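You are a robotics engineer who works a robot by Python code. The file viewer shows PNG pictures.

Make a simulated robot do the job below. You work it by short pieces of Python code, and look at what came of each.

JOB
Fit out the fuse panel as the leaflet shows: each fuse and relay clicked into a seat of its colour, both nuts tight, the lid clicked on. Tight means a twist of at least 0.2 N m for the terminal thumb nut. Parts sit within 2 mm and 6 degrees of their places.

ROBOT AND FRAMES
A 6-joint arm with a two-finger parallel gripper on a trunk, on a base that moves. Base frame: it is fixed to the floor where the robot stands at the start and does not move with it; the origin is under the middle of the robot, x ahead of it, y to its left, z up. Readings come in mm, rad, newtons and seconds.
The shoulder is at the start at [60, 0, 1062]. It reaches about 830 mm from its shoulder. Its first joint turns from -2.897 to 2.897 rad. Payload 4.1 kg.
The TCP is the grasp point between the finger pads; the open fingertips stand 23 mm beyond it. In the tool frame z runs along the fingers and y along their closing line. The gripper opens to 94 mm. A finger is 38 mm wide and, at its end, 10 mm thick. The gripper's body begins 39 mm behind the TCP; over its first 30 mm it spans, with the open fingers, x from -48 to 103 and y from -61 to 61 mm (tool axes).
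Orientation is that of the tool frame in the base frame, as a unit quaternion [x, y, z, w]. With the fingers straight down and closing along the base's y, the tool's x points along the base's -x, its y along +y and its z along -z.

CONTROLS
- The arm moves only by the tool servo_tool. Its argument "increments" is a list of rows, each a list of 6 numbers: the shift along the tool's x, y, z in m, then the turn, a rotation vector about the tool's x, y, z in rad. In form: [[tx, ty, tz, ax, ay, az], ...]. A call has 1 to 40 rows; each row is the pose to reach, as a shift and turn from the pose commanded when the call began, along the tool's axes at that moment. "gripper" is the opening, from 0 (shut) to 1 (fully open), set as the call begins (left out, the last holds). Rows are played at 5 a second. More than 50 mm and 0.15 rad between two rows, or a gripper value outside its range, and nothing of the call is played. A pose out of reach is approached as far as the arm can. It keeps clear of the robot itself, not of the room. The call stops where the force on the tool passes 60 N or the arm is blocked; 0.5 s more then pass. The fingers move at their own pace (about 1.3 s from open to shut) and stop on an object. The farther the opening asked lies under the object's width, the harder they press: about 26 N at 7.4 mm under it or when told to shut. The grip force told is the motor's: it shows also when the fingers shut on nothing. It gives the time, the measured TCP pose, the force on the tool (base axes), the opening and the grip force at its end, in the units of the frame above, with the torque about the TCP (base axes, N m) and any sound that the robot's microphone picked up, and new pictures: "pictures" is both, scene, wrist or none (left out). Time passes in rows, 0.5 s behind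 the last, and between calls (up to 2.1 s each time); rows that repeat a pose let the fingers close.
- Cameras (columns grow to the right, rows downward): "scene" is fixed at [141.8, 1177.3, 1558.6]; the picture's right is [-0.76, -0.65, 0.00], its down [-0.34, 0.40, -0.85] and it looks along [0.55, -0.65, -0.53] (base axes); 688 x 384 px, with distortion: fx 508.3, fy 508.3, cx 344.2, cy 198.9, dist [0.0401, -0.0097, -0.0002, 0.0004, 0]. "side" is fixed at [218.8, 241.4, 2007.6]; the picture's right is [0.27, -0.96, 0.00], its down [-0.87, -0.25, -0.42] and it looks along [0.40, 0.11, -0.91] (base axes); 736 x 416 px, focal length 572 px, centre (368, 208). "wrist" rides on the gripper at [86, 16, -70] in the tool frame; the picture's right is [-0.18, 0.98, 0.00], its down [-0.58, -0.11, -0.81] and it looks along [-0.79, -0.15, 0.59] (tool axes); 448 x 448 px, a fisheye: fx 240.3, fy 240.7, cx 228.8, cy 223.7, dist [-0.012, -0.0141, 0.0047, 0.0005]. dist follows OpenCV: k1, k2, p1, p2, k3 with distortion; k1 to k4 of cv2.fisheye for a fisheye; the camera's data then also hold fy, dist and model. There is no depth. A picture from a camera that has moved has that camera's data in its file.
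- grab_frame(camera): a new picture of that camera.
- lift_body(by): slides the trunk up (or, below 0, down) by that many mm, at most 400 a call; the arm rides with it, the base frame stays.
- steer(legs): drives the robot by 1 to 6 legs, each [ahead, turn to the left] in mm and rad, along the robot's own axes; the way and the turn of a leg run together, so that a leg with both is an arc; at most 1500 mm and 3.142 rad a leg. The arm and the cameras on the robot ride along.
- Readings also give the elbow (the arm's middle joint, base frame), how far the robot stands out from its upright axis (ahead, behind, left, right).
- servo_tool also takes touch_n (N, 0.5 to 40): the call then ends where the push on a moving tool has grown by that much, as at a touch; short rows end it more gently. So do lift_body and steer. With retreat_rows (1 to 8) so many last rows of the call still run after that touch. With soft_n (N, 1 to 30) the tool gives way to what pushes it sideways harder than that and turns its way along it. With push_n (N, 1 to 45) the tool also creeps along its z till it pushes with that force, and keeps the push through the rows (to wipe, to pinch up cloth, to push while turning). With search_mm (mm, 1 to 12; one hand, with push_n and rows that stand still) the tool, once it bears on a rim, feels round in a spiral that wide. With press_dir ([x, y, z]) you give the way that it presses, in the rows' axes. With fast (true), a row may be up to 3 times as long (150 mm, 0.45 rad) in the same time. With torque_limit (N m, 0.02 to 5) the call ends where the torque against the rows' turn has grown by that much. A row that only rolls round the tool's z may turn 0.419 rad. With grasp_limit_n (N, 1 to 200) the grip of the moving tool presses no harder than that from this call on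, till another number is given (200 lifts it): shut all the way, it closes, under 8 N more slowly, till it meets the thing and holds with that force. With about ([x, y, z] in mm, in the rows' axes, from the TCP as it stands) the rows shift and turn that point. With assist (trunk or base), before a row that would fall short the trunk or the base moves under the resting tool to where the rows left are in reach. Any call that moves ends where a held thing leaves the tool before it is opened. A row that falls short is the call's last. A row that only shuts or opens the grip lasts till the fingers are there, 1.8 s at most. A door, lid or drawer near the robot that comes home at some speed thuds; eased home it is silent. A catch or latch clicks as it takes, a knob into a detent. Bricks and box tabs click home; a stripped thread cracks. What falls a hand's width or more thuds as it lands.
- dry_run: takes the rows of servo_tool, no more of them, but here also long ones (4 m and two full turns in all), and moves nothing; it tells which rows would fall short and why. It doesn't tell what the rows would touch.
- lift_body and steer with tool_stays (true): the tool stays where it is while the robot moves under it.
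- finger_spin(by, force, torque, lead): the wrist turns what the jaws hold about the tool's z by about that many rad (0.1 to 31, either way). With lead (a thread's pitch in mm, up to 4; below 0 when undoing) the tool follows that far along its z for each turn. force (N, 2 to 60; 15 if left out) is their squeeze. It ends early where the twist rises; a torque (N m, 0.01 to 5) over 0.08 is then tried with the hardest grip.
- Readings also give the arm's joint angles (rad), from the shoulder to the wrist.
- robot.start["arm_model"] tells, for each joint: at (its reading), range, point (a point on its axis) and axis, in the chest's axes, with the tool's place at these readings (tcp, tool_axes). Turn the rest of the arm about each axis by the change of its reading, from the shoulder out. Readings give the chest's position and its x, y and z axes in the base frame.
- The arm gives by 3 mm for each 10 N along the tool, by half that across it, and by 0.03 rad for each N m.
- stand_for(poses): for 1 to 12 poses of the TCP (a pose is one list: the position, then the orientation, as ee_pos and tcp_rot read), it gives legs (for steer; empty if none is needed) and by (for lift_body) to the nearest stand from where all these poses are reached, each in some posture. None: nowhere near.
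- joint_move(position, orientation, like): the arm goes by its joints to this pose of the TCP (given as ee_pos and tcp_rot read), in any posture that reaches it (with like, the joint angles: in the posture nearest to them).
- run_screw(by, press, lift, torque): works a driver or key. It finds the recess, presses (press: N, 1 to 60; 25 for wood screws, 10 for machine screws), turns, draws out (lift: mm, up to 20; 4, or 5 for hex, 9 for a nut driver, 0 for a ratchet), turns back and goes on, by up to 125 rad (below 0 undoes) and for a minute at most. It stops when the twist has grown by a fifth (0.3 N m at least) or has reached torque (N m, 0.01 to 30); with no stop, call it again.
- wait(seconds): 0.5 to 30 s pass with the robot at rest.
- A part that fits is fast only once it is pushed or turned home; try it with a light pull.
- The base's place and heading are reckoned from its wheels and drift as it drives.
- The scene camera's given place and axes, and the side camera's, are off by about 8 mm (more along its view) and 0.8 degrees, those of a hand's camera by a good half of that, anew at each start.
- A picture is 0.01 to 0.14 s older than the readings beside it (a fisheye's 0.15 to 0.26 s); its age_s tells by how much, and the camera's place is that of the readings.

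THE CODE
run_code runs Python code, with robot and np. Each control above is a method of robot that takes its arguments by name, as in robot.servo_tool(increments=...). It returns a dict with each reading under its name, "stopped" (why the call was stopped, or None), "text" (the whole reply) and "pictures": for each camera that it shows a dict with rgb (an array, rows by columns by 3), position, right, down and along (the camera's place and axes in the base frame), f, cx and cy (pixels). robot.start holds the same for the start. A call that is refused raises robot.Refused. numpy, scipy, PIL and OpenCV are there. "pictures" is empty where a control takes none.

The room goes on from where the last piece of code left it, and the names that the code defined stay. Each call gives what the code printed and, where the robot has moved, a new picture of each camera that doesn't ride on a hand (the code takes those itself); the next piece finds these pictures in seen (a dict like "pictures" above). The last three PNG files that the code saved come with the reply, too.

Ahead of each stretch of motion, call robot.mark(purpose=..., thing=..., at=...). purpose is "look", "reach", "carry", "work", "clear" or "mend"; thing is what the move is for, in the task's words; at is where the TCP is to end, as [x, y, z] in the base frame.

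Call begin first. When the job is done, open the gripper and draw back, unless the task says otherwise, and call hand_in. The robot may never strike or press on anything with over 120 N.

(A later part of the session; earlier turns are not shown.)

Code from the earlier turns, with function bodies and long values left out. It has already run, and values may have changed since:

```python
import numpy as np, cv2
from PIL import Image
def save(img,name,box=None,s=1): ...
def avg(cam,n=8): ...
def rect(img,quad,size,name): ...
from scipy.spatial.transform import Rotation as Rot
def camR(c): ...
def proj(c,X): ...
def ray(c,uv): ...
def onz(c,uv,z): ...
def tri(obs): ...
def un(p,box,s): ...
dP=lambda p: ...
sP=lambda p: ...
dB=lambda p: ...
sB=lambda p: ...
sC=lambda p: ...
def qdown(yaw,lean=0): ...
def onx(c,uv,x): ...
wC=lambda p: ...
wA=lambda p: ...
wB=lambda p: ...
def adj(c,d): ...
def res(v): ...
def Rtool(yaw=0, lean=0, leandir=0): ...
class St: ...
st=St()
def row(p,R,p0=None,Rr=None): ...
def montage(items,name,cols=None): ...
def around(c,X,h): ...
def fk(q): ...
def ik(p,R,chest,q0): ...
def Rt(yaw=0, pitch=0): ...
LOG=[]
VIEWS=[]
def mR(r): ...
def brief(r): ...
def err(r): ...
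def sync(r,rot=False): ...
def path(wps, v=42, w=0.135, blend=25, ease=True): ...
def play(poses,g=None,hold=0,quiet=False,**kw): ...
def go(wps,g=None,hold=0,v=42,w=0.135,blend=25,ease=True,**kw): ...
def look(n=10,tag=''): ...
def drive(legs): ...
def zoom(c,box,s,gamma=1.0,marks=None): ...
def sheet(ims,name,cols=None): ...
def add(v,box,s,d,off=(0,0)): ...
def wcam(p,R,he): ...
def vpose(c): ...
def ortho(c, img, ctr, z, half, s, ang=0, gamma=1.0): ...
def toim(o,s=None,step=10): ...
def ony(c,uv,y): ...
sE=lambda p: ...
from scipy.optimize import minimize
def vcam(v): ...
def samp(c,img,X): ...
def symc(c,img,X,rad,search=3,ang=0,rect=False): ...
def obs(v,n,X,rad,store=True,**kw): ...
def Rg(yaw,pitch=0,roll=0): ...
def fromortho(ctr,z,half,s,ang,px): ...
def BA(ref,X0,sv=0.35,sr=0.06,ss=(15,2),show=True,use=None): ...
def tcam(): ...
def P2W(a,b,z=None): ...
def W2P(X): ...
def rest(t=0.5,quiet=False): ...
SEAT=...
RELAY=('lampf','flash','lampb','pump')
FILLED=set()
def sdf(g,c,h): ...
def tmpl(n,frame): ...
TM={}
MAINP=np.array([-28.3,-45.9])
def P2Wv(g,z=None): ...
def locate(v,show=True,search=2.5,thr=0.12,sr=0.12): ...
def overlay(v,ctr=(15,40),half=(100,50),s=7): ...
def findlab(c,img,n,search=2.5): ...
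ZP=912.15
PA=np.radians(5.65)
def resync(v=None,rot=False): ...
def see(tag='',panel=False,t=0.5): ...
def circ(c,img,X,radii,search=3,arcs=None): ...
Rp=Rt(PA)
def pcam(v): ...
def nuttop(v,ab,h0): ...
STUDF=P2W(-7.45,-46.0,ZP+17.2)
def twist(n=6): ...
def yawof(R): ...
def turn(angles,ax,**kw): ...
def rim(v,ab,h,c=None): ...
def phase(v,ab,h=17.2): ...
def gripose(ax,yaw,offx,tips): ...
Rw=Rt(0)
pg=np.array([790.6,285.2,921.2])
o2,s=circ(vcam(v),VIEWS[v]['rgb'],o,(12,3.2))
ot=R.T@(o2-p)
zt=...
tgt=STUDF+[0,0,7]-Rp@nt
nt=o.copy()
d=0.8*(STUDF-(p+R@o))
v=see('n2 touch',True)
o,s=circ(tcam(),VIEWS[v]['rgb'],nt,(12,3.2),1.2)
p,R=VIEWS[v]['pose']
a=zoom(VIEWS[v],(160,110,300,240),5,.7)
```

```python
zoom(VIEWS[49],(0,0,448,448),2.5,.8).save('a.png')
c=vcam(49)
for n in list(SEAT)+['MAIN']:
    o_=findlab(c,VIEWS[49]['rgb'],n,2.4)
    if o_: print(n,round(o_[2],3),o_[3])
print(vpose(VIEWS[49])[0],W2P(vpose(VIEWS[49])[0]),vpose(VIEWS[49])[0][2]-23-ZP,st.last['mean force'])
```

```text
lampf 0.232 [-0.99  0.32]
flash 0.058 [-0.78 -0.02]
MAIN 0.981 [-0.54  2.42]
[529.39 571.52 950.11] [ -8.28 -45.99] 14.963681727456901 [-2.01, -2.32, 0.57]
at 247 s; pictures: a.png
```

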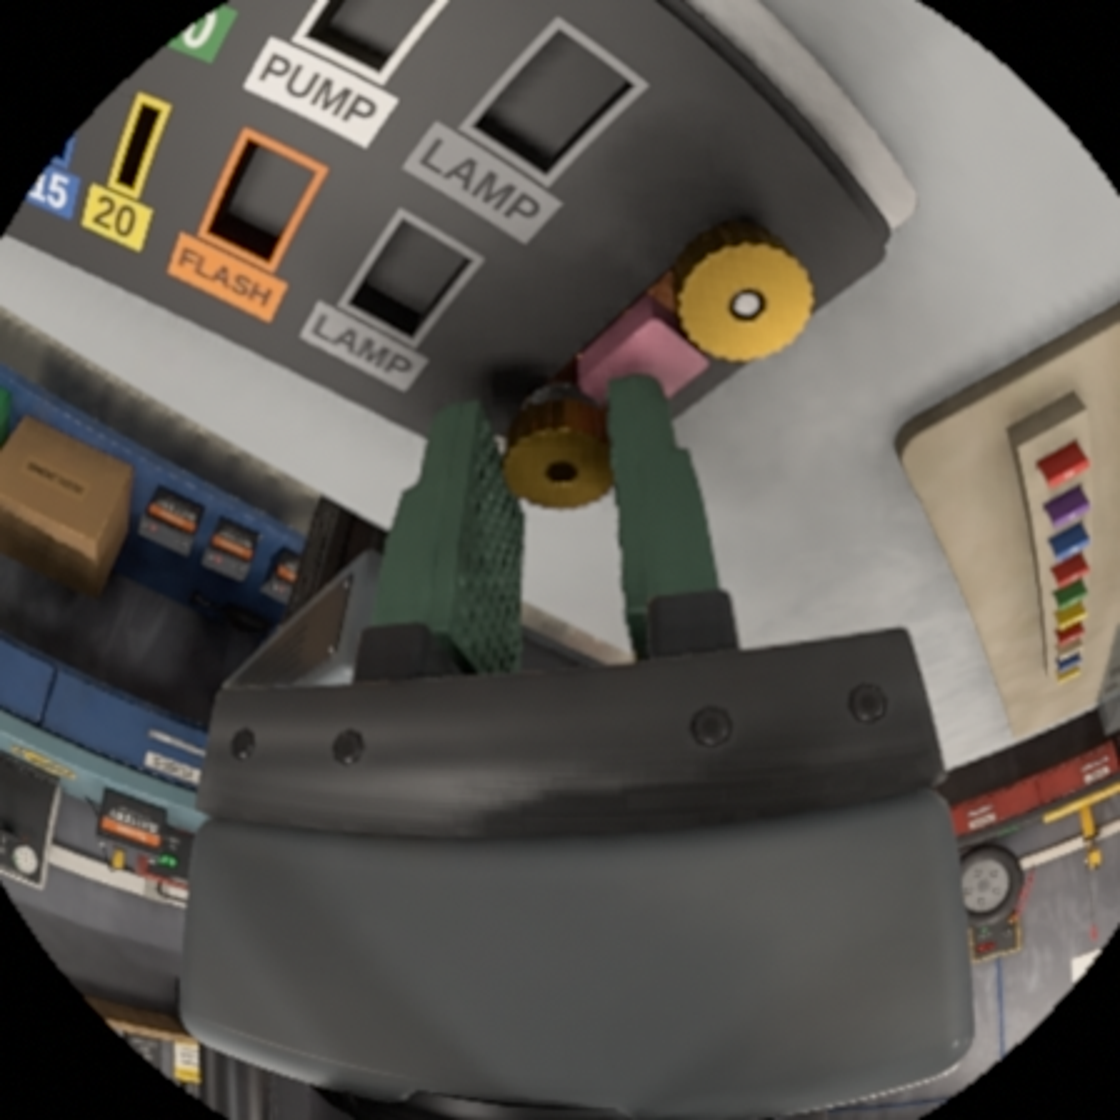

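```python
def findlab(c,img,n,search=2.5):
    fr=n not in FILLED; key=(n if n=='MAIN' else n in RELAY,fr)
    if key not in TM: TM[key]=tmpl(n,fr)
    g,T=TM[key]; o=MAINP if n=='MAIN' else np.array(SEAT[n],float)
    uv=proj(c,P2Wv(g+o)); ok=(np.hypot(uv[:,0]-228.8,uv[:,1]-223.7)<255)&(uv.min(1)>3)&(uv.max(1)<444)
    if ok.mean()<0.7: return None
    g,T=g[ok],T[ok]; gc=(g-g.mean(0))/15
    B=np.c_[np.ones(len(g)),gc]; Q0=np.linalg.qr(B)[0]; Q=np.linalg.qr(np.c_[B,T,T[:,None]*gc])[0]; Q1=np.linalg.qr(np.c_[B,T])[0]
    def f(d):
        I=samp(c,img,P2Wv(g+o+d)).astype(float); s=(I**2).sum(); tot=s-((Q0.T@I)**2).sum()+1e-6
        return (0.7*(s-((Q.T@I)**2).sum())+0.3*(s-((Q1.T@I)**2).sum()))/tot
    gr=[(a,b) for a in np.arange(-search,search+.01,.8) for b in np.arange(-search,search+.01,.8)]
    d=np.array(gr[int(np.argmin([f(d) for d in gr]))])
    r=minimize(f,d,method='Nelder-Mead',options=dict(xatol=.01,fatol=1e-5,initial_simplex=d+np.array([[0,0],[.3,0],[0,.3]])))
    ctr=g.mean(0)+o
    return ctr,proj(c,P2Wv((ctr+r.x)[None]))[0],r.fun,r.x
for w in (17,48,49): locate(w)
p,R=VIEWS[49]['pose']; print(W2P(p),p[2]-23-ZP,nuttop(49,(-7.45,-46),20.5))
def stroke(ax,tips0,span=5.55,limit=0.3):
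    y1=yawof(st.R); p0=st.p.copy(); ctr=np.array([ax[0],ax[1],ZP+23+tips0]); n=int(np.ceil(span/0.4))
    play([(st.p,st.R)],g=31,quiet=True)
    play([(p0+(ctr-p0)*(i/n),Rt(y1+span*i/n)) for i in range(1,n+1)],quiet=True)
    play([(st.p,st.R)],g=0,quiet=True)
    return play([(ctr-[0,0,span/(2*np.pi)*i/n],Rt(y1+span*(1-i/n))) for i in range(1,n+1)],torque_limit=limit)
resync(); st.R=Rt(yawof(R))
r=stroke(STUDF,16.3)
v=see('n2 s1',True); p,R=VIEWS[v]['pose']; print(W2P(p),'tips',p[2]-23-ZP,nuttop(v,(-7.45,-46),19.6),st.last['mean force'])
```

```text
view 17 n 10 rms px 0.1 vs FK [-0.13  0.35  0.14] [ 0.04 -0.1   0.02] pos [554.19 574.14 960.6 ] vs cmd [ 0.49  0.07 -0.22] [-0.08  0.06 -0.01]
view 48 n 10 rms px 0.09 vs FK [ 0.47 -0.94 -0.04] [ 0.04 -0.11 -0.03] pos [529.9  571.85 950.6 ] vs cmd [ 1.1  -0.25 -0.8 ] [-0.07 -0.16 -0.44]
view 49 n 4 rms px 0.06 vs FK [ 0.99  0.09 -0.12] [0.08 0.   0.14] pos [530.38 571.61 949.99] vs cmd [ 1.88 -0.39 -1.01] [ 0.06  0.16 -0.24]
[ -7.28 -46.  ] 14.839083388976974 (np.float64(20.299795448556175), array([ -7.6 , -45.81]))
time_s: 255.1 | ee_pos: [528.7, 572.5, 950.8] | wrist_force: [-1.1, -0.1, -0.3] | torque: [-0.07, 0.01, 0.06] | grip_width: 23.8 | gripper_force: 26.1 | joint angles: [-0.644, 0.358, 0.0, 2.005, 0.003, 0.78, 2.791] | joints allow a turn about the tool's z of: [0.175, -5.76] | robot x, y, heading: [145.5, 331.2, -0.009]
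   err [-1.51  0.91  0.23] [-0.01  0.26 -0.03]
view 50 n2 s1 cam in tool [ 85.55  17.63 -69.14]
view 50 n 4 rms px 0.05 vs FK [ 0.22 -0.13 -0.96] [0.04 0.   0.1 ] pos [530.9  572.34 949.92] vs cmd [ 0.68  0.75 -0.65] [0.06 0.11 0.13]
[ -6.7  -45.33] tips 14.767774854755658 (np.float64(19.450166736763038), array([ -7.58, -45.85])) [-0.91, -0.21, 0.44]
at 256 s; pictures: scene, side
```

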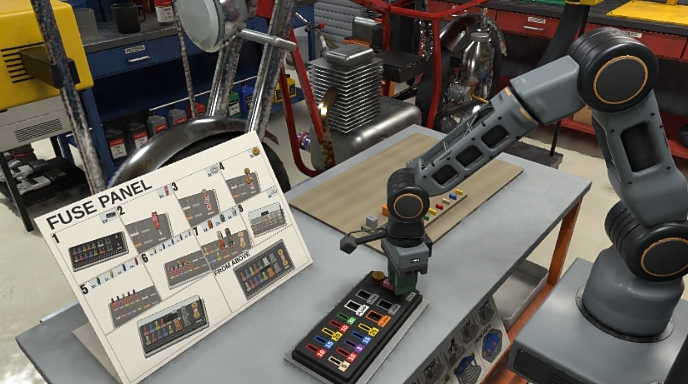

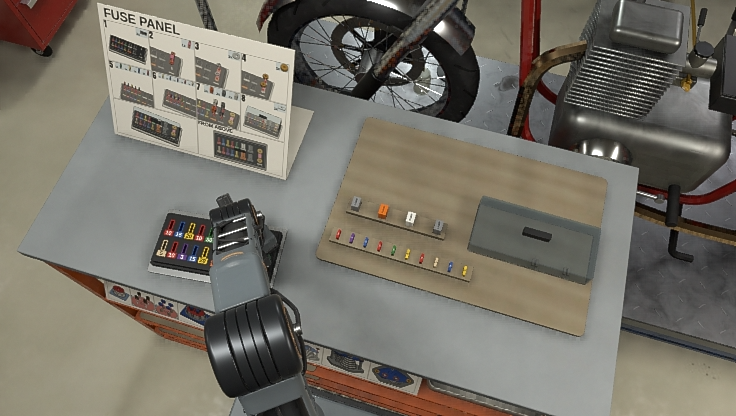

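```python
for tips,h in ((15.4,18.6),(14.7,17.7)):
    st.p=st.p+0.6*(VIEWS[-1]['pose'][0]-st.p)
    r=stroke(STUDF,tips)
    v=see('n2 s',True); p,R=VIEWS[v]['pose']; print(W2P(p),'tips',p[2]-23-ZP,nuttop(v,(-7.45,-46),h),st.last['mean force'])
    if r['stopped']: break
zoom(VIEWS[v],(160,80,340,240),5,.7).save('a.png')
```

```text
time_s: 263.8 | ee_pos: [528.7, 572.6, 950.3] | wrist_force: [0.0, 4.0, 0.5] | torque: [0.01, 0.0, -0.02] | grip_width: 23.7 | gripper_force: 25.8 | joint angles: [-0.644, 0.356, 0.0, 2.012, 0.003, 0.77, 2.793] | joints allow a turn about the tool's z of: [0.175, -5.76] | robot x, y, heading: [145.4, 331.2, -0.009]
   err [-1.51  1.01  0.63] [ 0.21 -0.15 -0.13]
view 51 n2 s cam in tool [ 86.65  16.71 -70.06]
view 51 n 4 rms px 0.04 vs FK [ 0.75  0.16 -1.2 ] [ 0.03 -0.01 -0.02] pos [530.93 572.41 949.47] vs cmd [ 0.72  0.82 -0.2 ] [ 0.31 -0.2  -0.02]
[ -6.66 -45.25] tips 14.316492507015937 (np.float64(18.545932829342487), array([ -7.57, -45.84])) [0.55, 3.45, 0.24]
time_s: 272.4 | ee_pos: [528.8, 570.7, 949.2] | wrist_force: [0.8, -0.5, -0.9] | torque: [-0.01, 0.02, 0.01] | grip_width: 23.4 | gripper_force: 25.7 | joint angles: [-0.644, 0.356, 0.0, 2.012, -0.002, 0.775, 2.793] | joints allow a turn about the tool's z of: [0.175, -5.76] | robot x, y, heading: [145.4, 331.2, -0.009]
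   err [-1.41 -0.89  0.23] [-0.21  0.15  0.07]
view 52 n2 s cam in tool [ 87.01  15.9  -69.72]
view 52 n 4 rms px 0.04 vs FK [ 0.48  0.08 -0.95] [ 0.05 -0.01  0.03] pos [530.14 571.18 948.9 ] vs cmd [-0.08 -0.41 -0.07] [-0.07  0.01  0.23]
[ -7.57 -46.4 ] tips 13.748736515727728 (np.float64(17.770525373631507), array([ -7.56, -45.87])) [0.03, -0.56, 0.08]
at 273 s; pictures: scene, side, a.png
```

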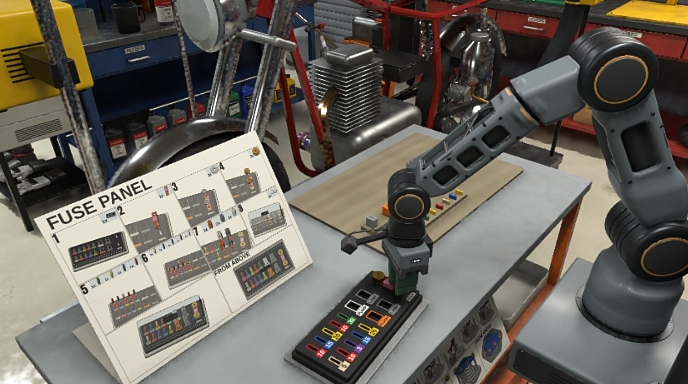

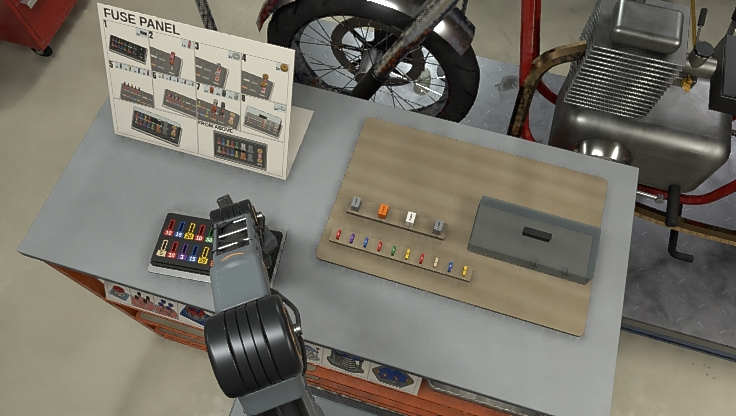

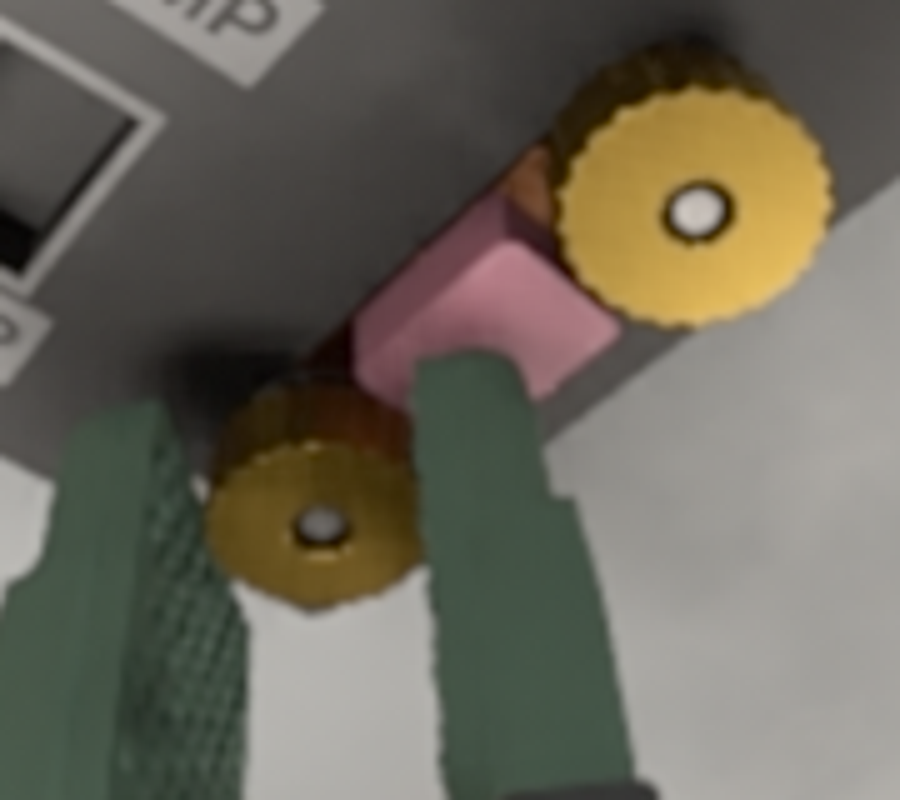

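```python
st.p=st.p+0.6*(VIEWS[-1]['pose'][0]-st.p)
r=stroke(STUDF,14.0,limit=0.27)
v=see('n2 s4',True); brief(st.last)
if 'pose' in VIEWS[v]:
    p,R=VIEWS[v]['pose']; print(W2P(p),'tips',p[2]-23-ZP,np.degrees(yawof(R)-PA),nuttop(v,(-7.45,-46),17.2),phase(v,(-7.45,-46)))
zoom(VIEWS[v],(160,80,340,240),5,.7).save('a.png')
```

```text
time_s: 281.1 | ee_pos: [528.5, 571.5, 948.3] | wrist_force: [-2.9, -2.1, 0.4] | torque: [-0.06, 0.02, 0.01] | grip_width: 23.5 | gripper_force: 26.5 | joint angles: [-0.646, 0.361, 0.0, 2.009, -0.002, 0.778, 2.798] | joints allow a turn about the tool's z of: [0.175, -5.76] | robot x, y, heading: [145.4, 331.2, -0.009]
   err [-1.71 -0.09  0.03] [-0.21  0.15 -0.18]
view 53 n2 s4 cam in tool [ 86.62  16.75 -71.86]
view 53 n 4 rms px 0.06 vs FK [ 0.96 -0.33 -0.08] [ 0.06 -0.01  0.05] pos [530.28 571.36 948.54] vs cmd [ 0.07 -0.23  0.27] [-0.25  0.22 -0.11]
time_s: 281.6 | ee_pos: [528.6, 571.5, 948.3] | wrist_force: [-2.4, -1.7, 0.8] | mean force: [-2.48, -2.26, 0.66] | torque: [-0.1, 0.01, 0.01] | grip_width: 23.5 | gripper_force: 26.2 | joint angles: [-0.646, 0.361, 0.0, 2.009, -0.003, 0.778, 2.8] | robot x, y, heading: [145.4, 331.2, -0.009]
[ -7.41 -46.23] tips 13.39059399416442 -129.26750804367276 (np.float64(17.13922884904023), array([ -7.6, -45.8])) (np.float64(0.64), np.float64(6.1))
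at 282 s; pictures: scene, side, a.png
```

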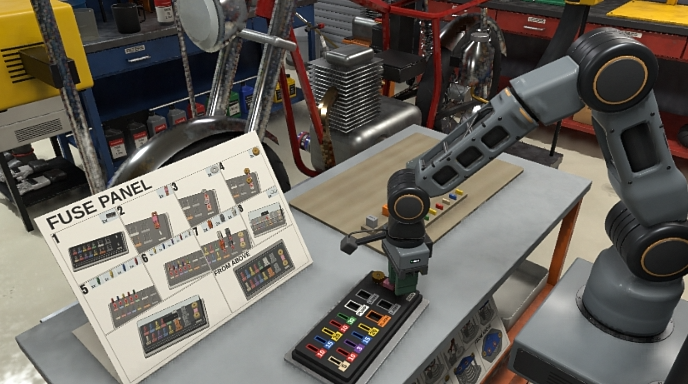

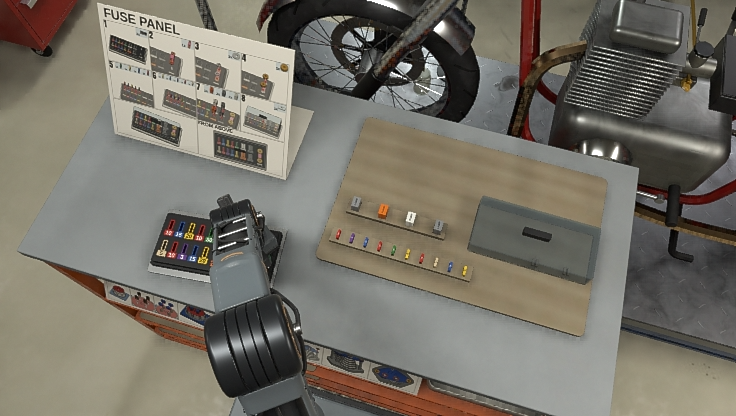

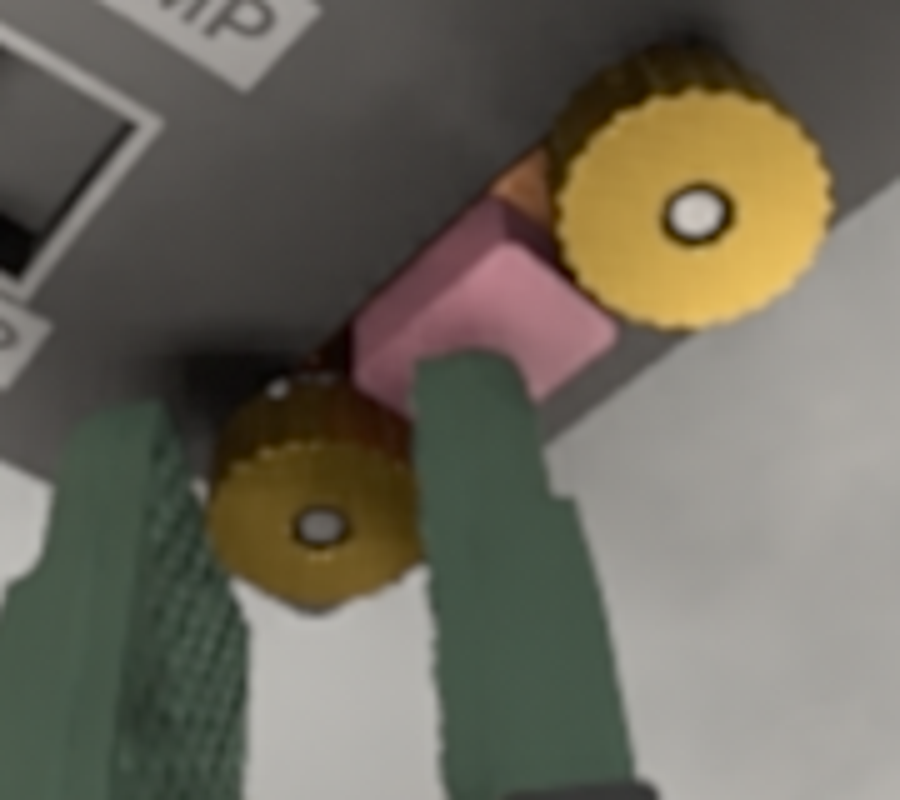

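```python
st.p=st.p+0.6*(VIEWS[-1]['pose'][0]-st.p)
y1=yawof(st.R); span=2.8; n=7; p0=st.p.copy(); ctr=np.array([STUDF[0]-0.1,STUDF[1],ZP+23+13.2])
play([(st.p,st.R)],g=31,quiet=True)
play([(p0+(ctr-p0)*(i/n),Rt(y1+span*i/n)) for i in range(1,n+1)],quiet=True)
play([(st.p,st.R)],g=0,quiet=True)
v=see('n2 regrip',True); p,R=VIEWS[v]['pose']; print(W2P(p),'tips',p[2]-23-ZP,np.degrees(yawof(R)-PA),nuttop(v,(-7.45,-46),17.2),phase(v,(-7.45,-46)),st.last['torque'],st.last['mean force'])
r=turn(np.arange(0.14,2.75,0.14),st.p,torque_limit=0.2)
v=see('n2 turn',True); brief(st.last)
p,R=VIEWS[v]['pose']; print(W2P(p),'tips',p[2]-23-ZP,np.degrees(yawof(R)-PA),nuttop(v,(-7.45,-46),17.2),phase(v,(-7.45,-46)))
zoom(VIEWS[v],(160,80,340,240),5,.7).save('a.png')
```

```text
view 54 n2 regrip cam in tool [ 84.83  16.34 -71.01]
view 54 n 4 rms px 0.1 vs FK [ 0.34 -0.21  0.25] [ 0.06 -0.02 -0.17] pos [529.66 571.65 948.34] vs cmd [-0.46  0.06 -0.01] [-0.12  0.09 -0.08]
[ -8.   -45.89] tips 13.192293590643885 31.18515967818726 (np.float64(17.642501569741064), array([ -7.43, -46.05])) (np.float64(0.68), np.float64(-1.8)) [-0.04, -0.02, -0.01] [2.21, -1.57, -0.05]
time_s: 288.6 | ee_pos: [528.9, 570.6, 947.7] | wrist_force: [0.3, -0.4, -0.2] | torque: [0.05, -0.01, -0.12] | grip_width: 23.6 | gripper_force: 25.8 | joint angles: [-0.644, 0.361, 0.0, 2.011, 0.0, 0.771, 1.105] | joints allow a turn about the tool's z of: [1.92, -4.014] | robot x, y, heading: [145.4, 331.2, -0.009] | stopped in row 9: the torque grew by the amount asked; the commanded pose is now the measured one
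   err [0. 0. 0.] [0. 0. 0.]
view 55 n2 turn cam in tool [ 86.12  17.41 -70.45]
view 55 n 7 rms px 0.11 vs FK [-0.08  0.27 -0.24] [ 0.03 -0.08 -0.08] pos [529.86 571.89 947.85] vs cmd [0.96 1.29 0.15] [-0.05 -0.13  0.18]
time_s: 289.1 | ee_pos: [528.9, 570.6, 947.7] | wrist_force: [-0.4, -0.7, 0.5] | mean force: [-0.17, 0.21, 0.33] | torque: [-0.03, 0.0, -0.12] | grip_width: 23.6 | gripper_force: 26.7 | joint angles: [-0.644, 0.361, 0.0, 2.011, 0.0, 0.771, 1.101] | robot x, y, heading: [145.4, 331.2, -0.009]
[ -7.78 -45.67] tips 12.70102029884174 -32.29696850071256 (np.float64(17.106010321867146), array([ -7.69, -46.23])) (np.float64(0.95), np.float64(5.8))
at 289 s; pictures: scene, side, a.png
```

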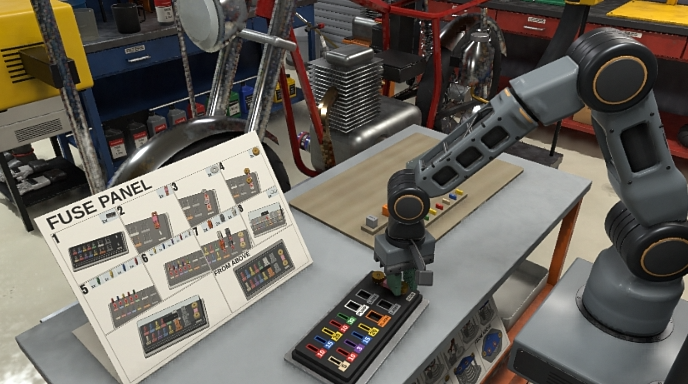

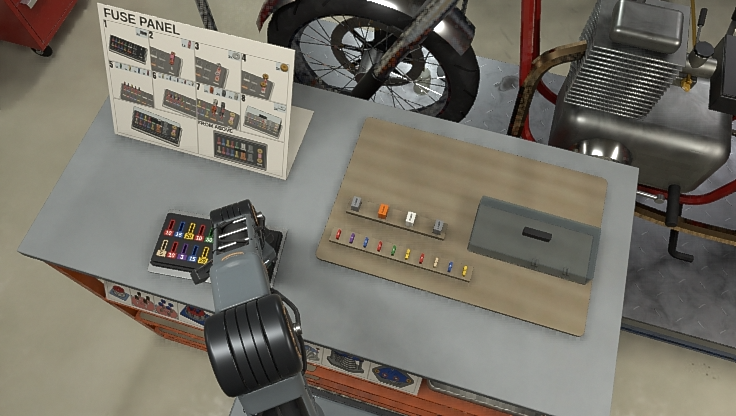

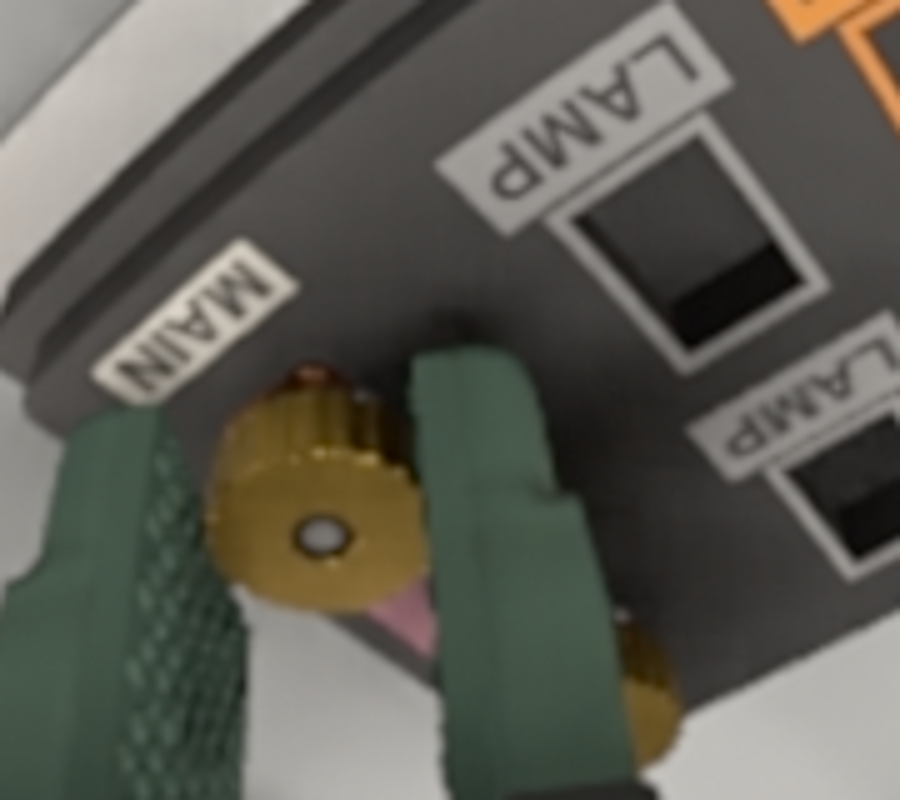

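```python
resync(); st.R=Rt(yawof(VIEWS[-1]['pose'][1]))
for i in range(3):
    r=turn(np.linspace(0,0.27,5)[1:],st.p,torque_limit=0.35)
    if r['stopped']: break
v=see('n2 final',True); brief(st.last)
p,R=VIEWS[v]['pose']; print(W2P(p),'tips',p[2]-23-ZP,np.degrees(yawof(R)-PA),nuttop(v,(-7.45,-46),17.2),phase(v,(-7.45,-46)))
zoom(VIEWS[v],(160,80,340,240),5,.7).save('a.png')
```

```text
time_s: 290.5 | ee_pos: [528.6, 570.8, 947.7] | wrist_force: [0.6, 0.1, -0.6] | torque: [-0.01, 0.0, 0.11] | grip_width: 23.6 | gripper_force: 26.4 | joint angles: [-0.644, 0.36, 0.0, 2.012, 0.002, 0.77, 1.365] | joints allow a turn about the tool's z of: [1.571, -4.363] | robot x, y, heading: [145.4, 331.2, -0.009]
   err [-1.26 -1.09 -0.15] [0.04 0.11 0.39]
time_s: 291.7 | ee_pos: [528.8, 570.6, 947.6] | wrist_force: [-1.5, 0.3, -0.1] | torque: [0.03, 0.02, 0.17] | grip_width: 24.2 | gripper_force: 26.1 | joint angles: [-0.644, 0.36, 0.0, 2.012, 0.002, 0.77, 1.632] | joints allow a turn about the tool's z of: [1.222, -4.538] | robot x, y, heading: [145.4, 331.2, -0.009]
   err [-1.06 -1.29 -0.25] [ 0.1  -0.06  0.46]
time_s: 293.0 | ee_pos: [528.8, 570.9, 947.6] | wrist_force: [-0.8, -0.2, 0.3] | torque: [-0.02, 0.0, 0.13] | grip_width: 24.0 | gripper_force: 25.9 | joint angles: [-0.646, 0.36, 0.0, 2.012, 0.002, 0.77, 1.906] | joints allow a turn about the tool's z of: [1.047, -4.887] | robot x, y, heading: [145.4, 331.2, -0.009]
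   err [-1.06 -0.99 -0.25] [0.16 0.02 0.46]
view 56 n2 final cam in tool [ 86.11  18.74 -70.65]
view 56 n 3 rms px 0.1 vs FK [ 1.02 -0.01 -0.  ] [-0.03 -0.03 -0.01] pos [530.16 572.32 947.83] vs cmd [ 0.3   0.43 -0.02] [-0.01  0.08  0.28]
time_s: 293.5 | ee_pos: [528.8, 570.9, 947.6] | wrist_force: [-0.6, 0.3, 0.0] | mean force: [0.28, -0.37, 0.61] | torque: [-0.02, 0.06, 0.12] | grip_width: 24.0 | gripper_force: 26.1 | joint angles: [-0.646, 0.361, 0.0, 2.012, 0.002, 0.77, 1.908] | robot x, y, heading: [145.4, 331.2, -0.009]
[ -7.44 -45.27] tips 12.677777042672687 -78.42981802057471 (np.float64(17.06304081507734), array([ -7.57, -46.  ])) (np.float64(2.92), np.float64(-6.2))
at 293 s; pictures: scene, side, a.png
```

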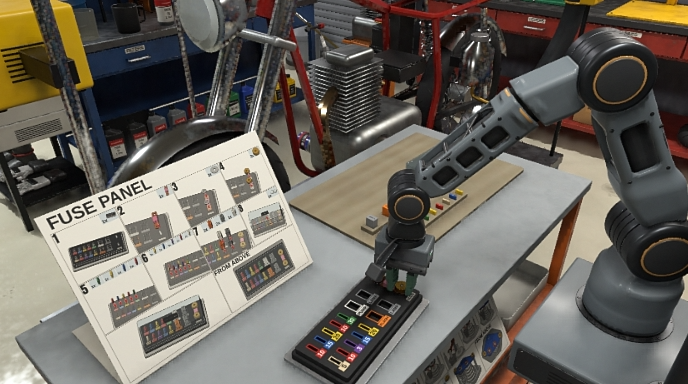

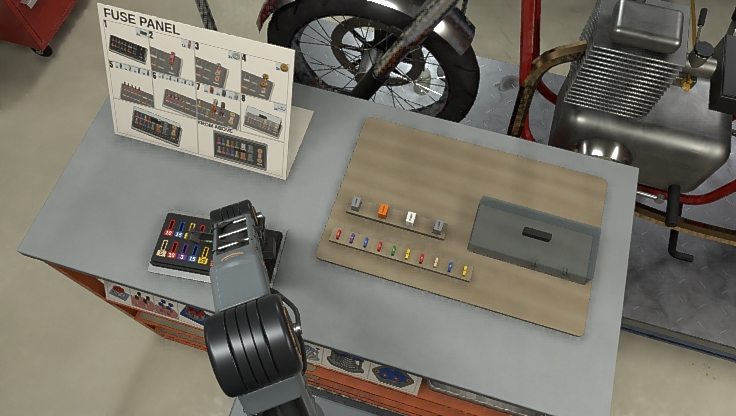

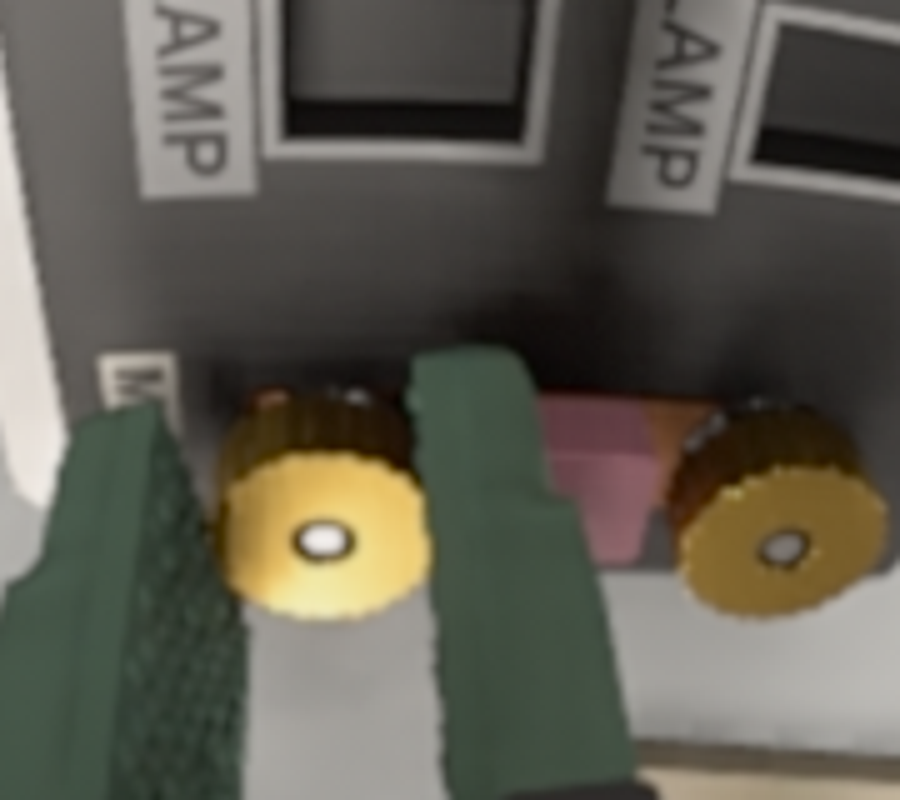

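```python
r=robot.finger_spin(by=1.0,force=26,torque=0.3,lead=0.2); st.last=r; LOG.append(r); print(r['text']); sync(r,True)
v=see('n2 check',True)
p,R=VIEWS[v]['pose']; print(W2P(p),'tips',p[2]-23-ZP,np.degrees(yawof(R)-PA),nuttop(v,(-7.45,-46),17.2),phase(v,(-7.45,-46)))
zoom(VIEWS[v],(130,80,340,240),5,.7).save('a.png')
```

```text
time_s: 304.8
ee_pos: [528.7, 571.1, 947.4]
tcp_rot: [0.566, 0.824, 0.002, -0.003]
wrist_force: [0.2, 1.3, -0.4]
mean force: [0.09, 0.02, -0.06]
torque: [0.01, 0.0, -0.01]
grip_width: 38.0
gripper_force: 0.1
joint angles: [-0.644, 0.36, 0.0, 2.014, 0.009, 0.766, 1.834]
elbow: [321.3, 416.0, 1339.3]
trunk travel left (down, up): [-492.0, 98.0]
robot x, y, heading: [145.4, 331.2, -0.009]
stands out: [440.0, 259.0, 357.0, 268.0]
chest position: [145.1, 330.3, 1061.9]
chest axes: [[1.0, -0.0069, 0.0], [0.0069, 1.0, -0.0001], [0.0, 0.0001, 1.0]]
fingers rolled: 0.995
strokes: 2
view 57 n2 check cam in tool [ 86.81  16.57 -70.08]
view 57 n 3 rms px 0.05 vs FK [ 0.84  0.09 -0.17] [-0.01 -0.03 -0.04] pos [529.98 572.48 947.55] vs cmd [1.28 1.38 0.15] [-0.05 -0.04 -0.  ]
[ -7.6  -45.09] tips 12.397104941179805 -74.62331478801559 (np.float64(17.010659922393337), array([ -7.64, -46.01])) (np.float64(3.73), np.float64(7.5))
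at 305 s; pictures: scene, side, a.png
```

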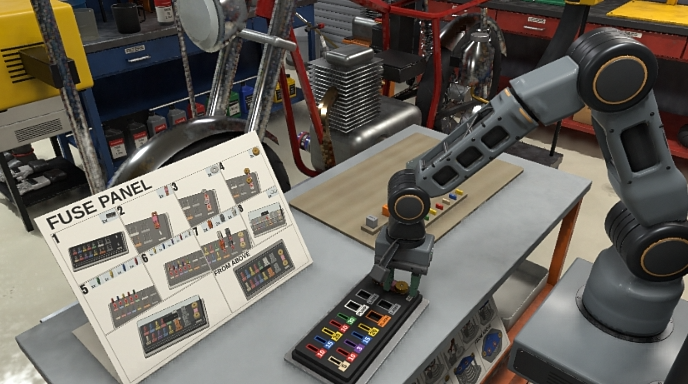

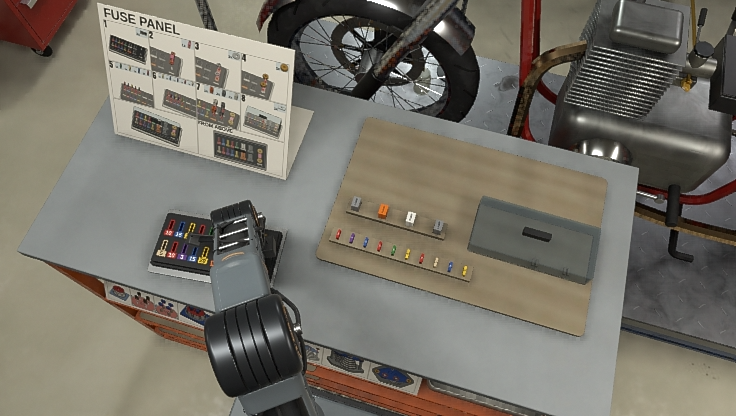

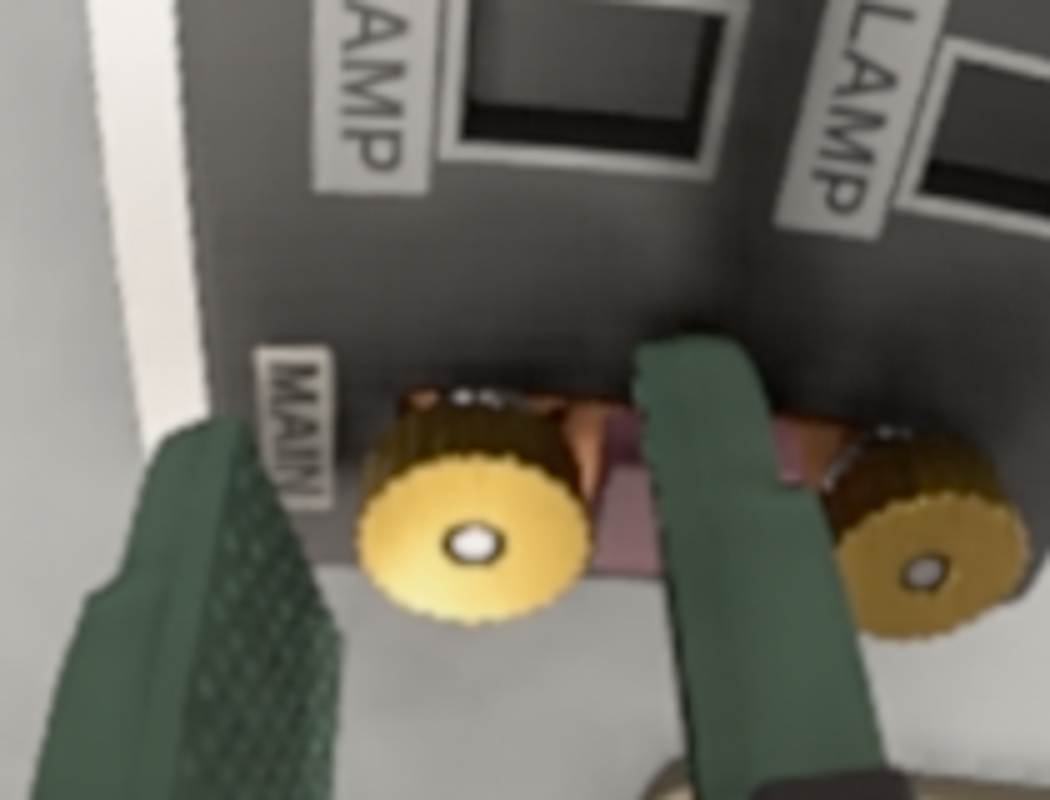

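```python
resync(); st.R=Rt(yawof(VIEWS[-1]['pose'][1]))
robot.mark(purpose='work',thing='terminal thumb nut',at=list(gripose(STUDF,PA,-8,8.3)[0]))
y0=yawof(st.R); p0=st.p.copy(); pe,Re=gripose(STUDF,PA+0.26,-8,8.3)
ys=np.linspace(y0,PA+0.26,6)[1:]
poses=[(p0+[0,0,1.0],Rt(y)) for y in ys]+[((p0+pe)/2*[1,1,0]+[0,0,p0[2]+1],Re),(pe+[0,0,3],Re),(pe,Re)]
r=play(poses,g=32,quiet=True)
v=see('n2 deep',True); p,R=VIEWS[v]['pose']; print(W2P(p),'tips',p[2]-23-ZP,np.degrees(yawof(R)-PA),phase(v,(-7.45,-46)),st.last['mean force'])
a=zoom(VIEWS[v],(160,110,300,250),5,.7); a.save('a.png')
```

```text
view 58 n2 deep cam in tool [ 85.23  16.53 -70.72]
view 58 n 7 rms px 0.06 vs FK [ 0.29 -0.1   0.1 ] [ 0.07 -0.07 -0.08] pos [522.41 567.75 942.92] vs cmd [-0.31 -1.03 -0.53] [0.24 0.16 0.02]
[-15.6  -49.05] tips 7.774888740698771 14.91541684948465 (np.float64(0.3), np.float64(5.6)) [-0.04, 0.1, 0.15]
at 308 s; pictures: scene, side, a.png
```

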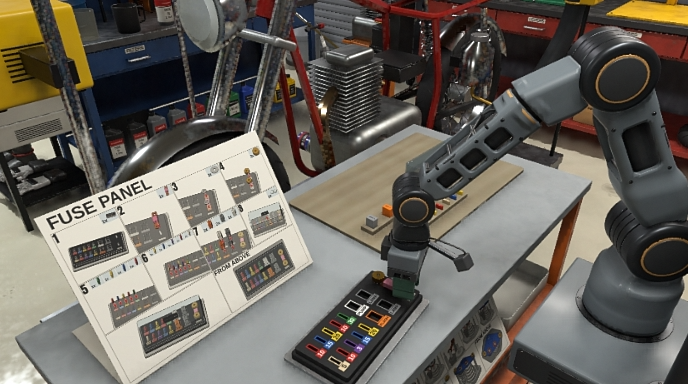

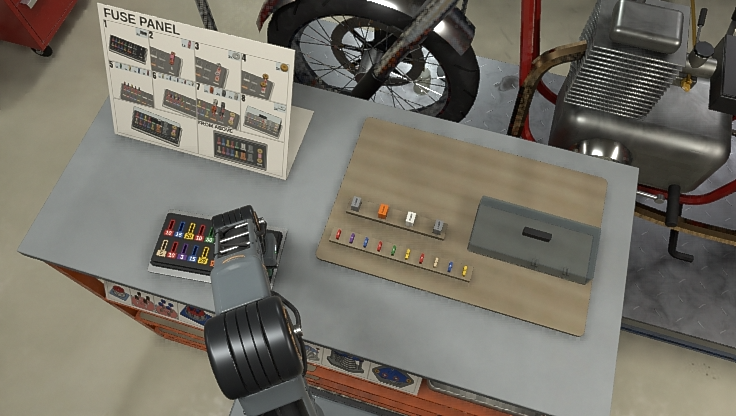

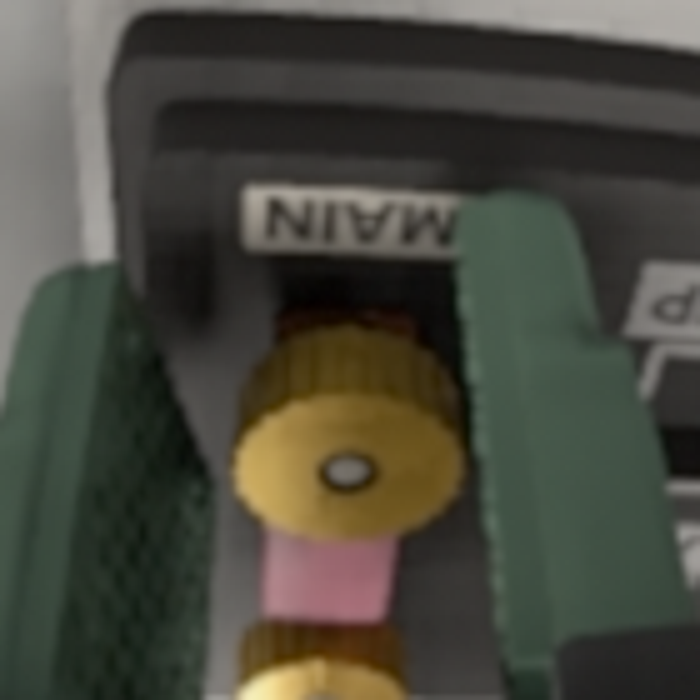

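```python
resync(); st.R=Rt(yawof(VIEWS[-1]['pose'][1]))
ot=st.R.T@(STUDF-st.p); print(ot)
r=play([(st.p+st.R@[0,0.8*ot[1],0],st.R)],g=0,hold=1); 
for i in range(6):
    r=turn([0.045,0.09],STUDF,quiet=True)
    F=np.array(r['wrist_force']); arm=STUDF-st.p
    print(round(r['time_s'],1),'q7',r['joint angles'][6],'Tz',r['torque'][2],'about axis',round(r['torque'][2]-(arm[0]*F[1]-arm[1]*F[0])/1000,3),'F',F,'grip',r['grip_width'],r['gripper_force'],r['stopped'])
v=see('n2 deep end',True); p,R=VIEWS[v]['pose']; print(W2P(p),np.degrees(yawof(R)-PA),phase(v,(-7.45,-46)),st.last['torque'])
zoom(VIEWS[v],(160,110,300,250),5,.7).save('a.png')
```

```text
[-8.66  0.86 13.57]
time_s: 308.8 | ee_pos: [521.3, 568.1, 943.3] | wrist_force: [0.7, -0.3, -0.1] | torque: [-0.08, -0.12, -0.08] | grip_width: 23.4 | gripper_force: 25.7 | joint angles: [-0.648, 0.351, 0.0, 2.046, 0.007, 0.745, 0.278] | joints allow a turn about the tool's z of: [2.618, -3.142] | robot x, y, heading: [145.4, 331.2, -0.009]
   err [-0.87 -0.29  0.38] [0.09 0.13 0.05]
309.9 q7 0.365 Tz 0.06 about axis 0.054 F [-0.5  0.6  0.1] grip 23.3 26.3 None
310.7 q7 0.457 Tz 0.14 about axis 0.148 F [-0.4 -1.  -0.6] grip 23.5 26.4 None
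311.4 q7 0.557 Tz 0.08 about axis 0.096 F [ 0.7 -1.8  0.3] grip 23.5 26.3 None
312.1 q7 0.642 Tz 0.09 about axis 0.102 F [-1.3 -1.4 -0.4] grip 23.5 26.1 None
312.7 q7 0.733 Tz 0.16 about axis 0.198 F [ 1.2 -4.5  0.1] grip 23.6 25.8 None
313.5 q7 0.827 Tz 0.19 about axis 0.205 F [ 3.  -2.2  0.3] grip 23.9 25.6 None
view 59 n2 deep end cam in tool [ 84.55  13.35 -69.92]
view 59 n 9 rms px 0.08 vs FK [ 0.26  0.05 -0.37] [ 0.04 -0.09  0.  ] pos [522.02 573.24 943.81] vs cmd [0.35 0.26 0.89] [ 0.04 -0.21  0.29]
[-15.44 -43.55] -15.738605930402114 (np.float64(1.31), np.float64(1.8)) [-0.09, 0.05, 0.08]
at 314 s; pictures: scene, side, a.png
```

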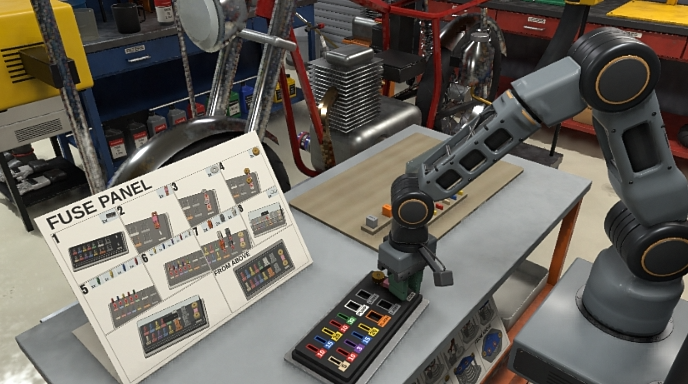

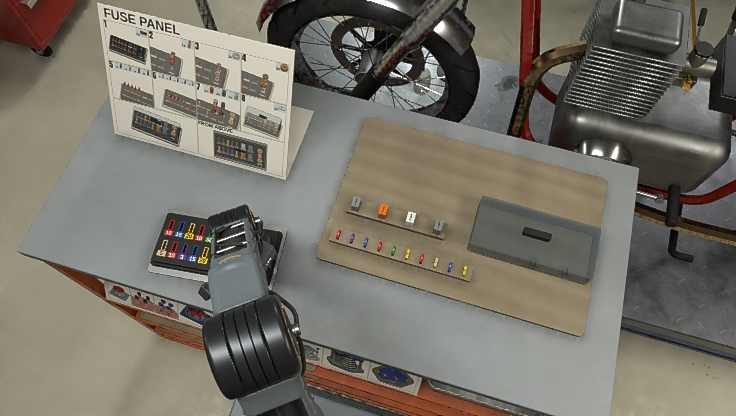

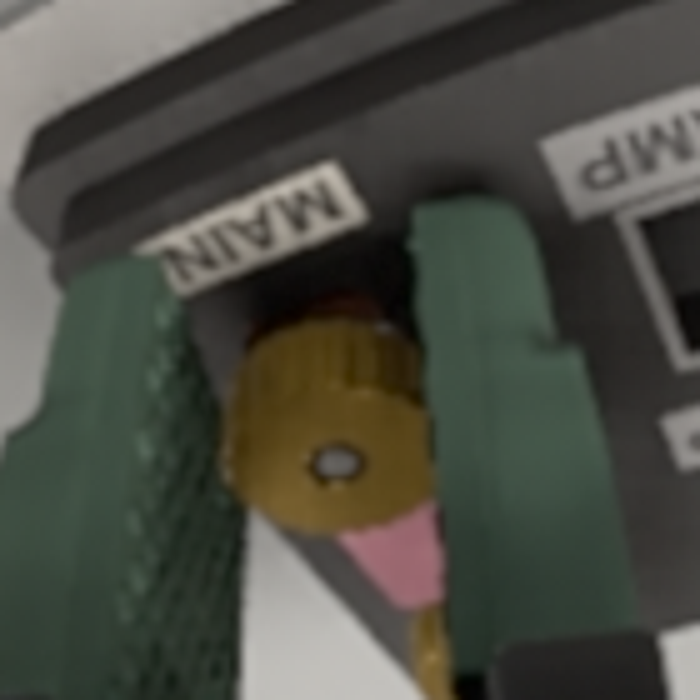

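```python
ph0=phase(59,(-7.45,-46))
r=turn([0.045,0.09],STUDF,quiet=True)
F=np.array(r['wrist_force']); arm=STUDF-st.p
print('q7',r['joint angles'][6],'Tz',r['torque'][2],'about axis',round(r['torque'][2]-(arm[0]*F[1]-arm[1]*F[0])/1000,3),'F',F,'grip',r['grip_width'],r['gripper_force'],r['stopped'])
v=see('n2 deep end2',True); p,R=VIEWS[v]['pose']; print(W2P(p),np.degrees(yawof(R)-PA),ph0,phase(v,(-7.45,-46)),st.last['torque'],st.last['grip_width'])
ims=[]
for w in (57,58,59,60):
    th,rs,I=rim(w,(-7.45,-46),17.15); ims.append(Image.fromarray((255*(np.clip(I,0,255)/255)**.6).astype(np.uint8)).resize((1440,144),Image.BICUBIC))
sheet(ims,'a.png',1)
sheet([toim(ortho(pcam(w),VIEWS[w]['rgb'],P2W(-7.45,-46),ZP+17.15,(18,22),16,PA,.55)) for w in (58,59,60)],'b.png')
```

```text
q7 0.918 Tz 0.14 about axis 0.171 F [-0.6 -3.5  0.1] grip 23.6 26.0 None
view 60 n2 deep end2 cam in tool [ 85.24  15.92 -68.19]
view 60 n 9 rms px 0.08 vs FK [-0.22 -0.16 -0.14] [-0.01 -0.12  0.09] pos [522.02 574.02 943.73] vs cmd [0.19 0.27 0.81] [ 0.03 -0.06  0.15]
[-15.37 -42.78] -21.03055405815285 (np.float64(1.31), np.float64(1.8)) (np.float64(0.69), np.float64(0.8)) [0.05, 0.0, 0.07] 23.6
at 315 s; pictures: scene, side, a.png, b.png
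```

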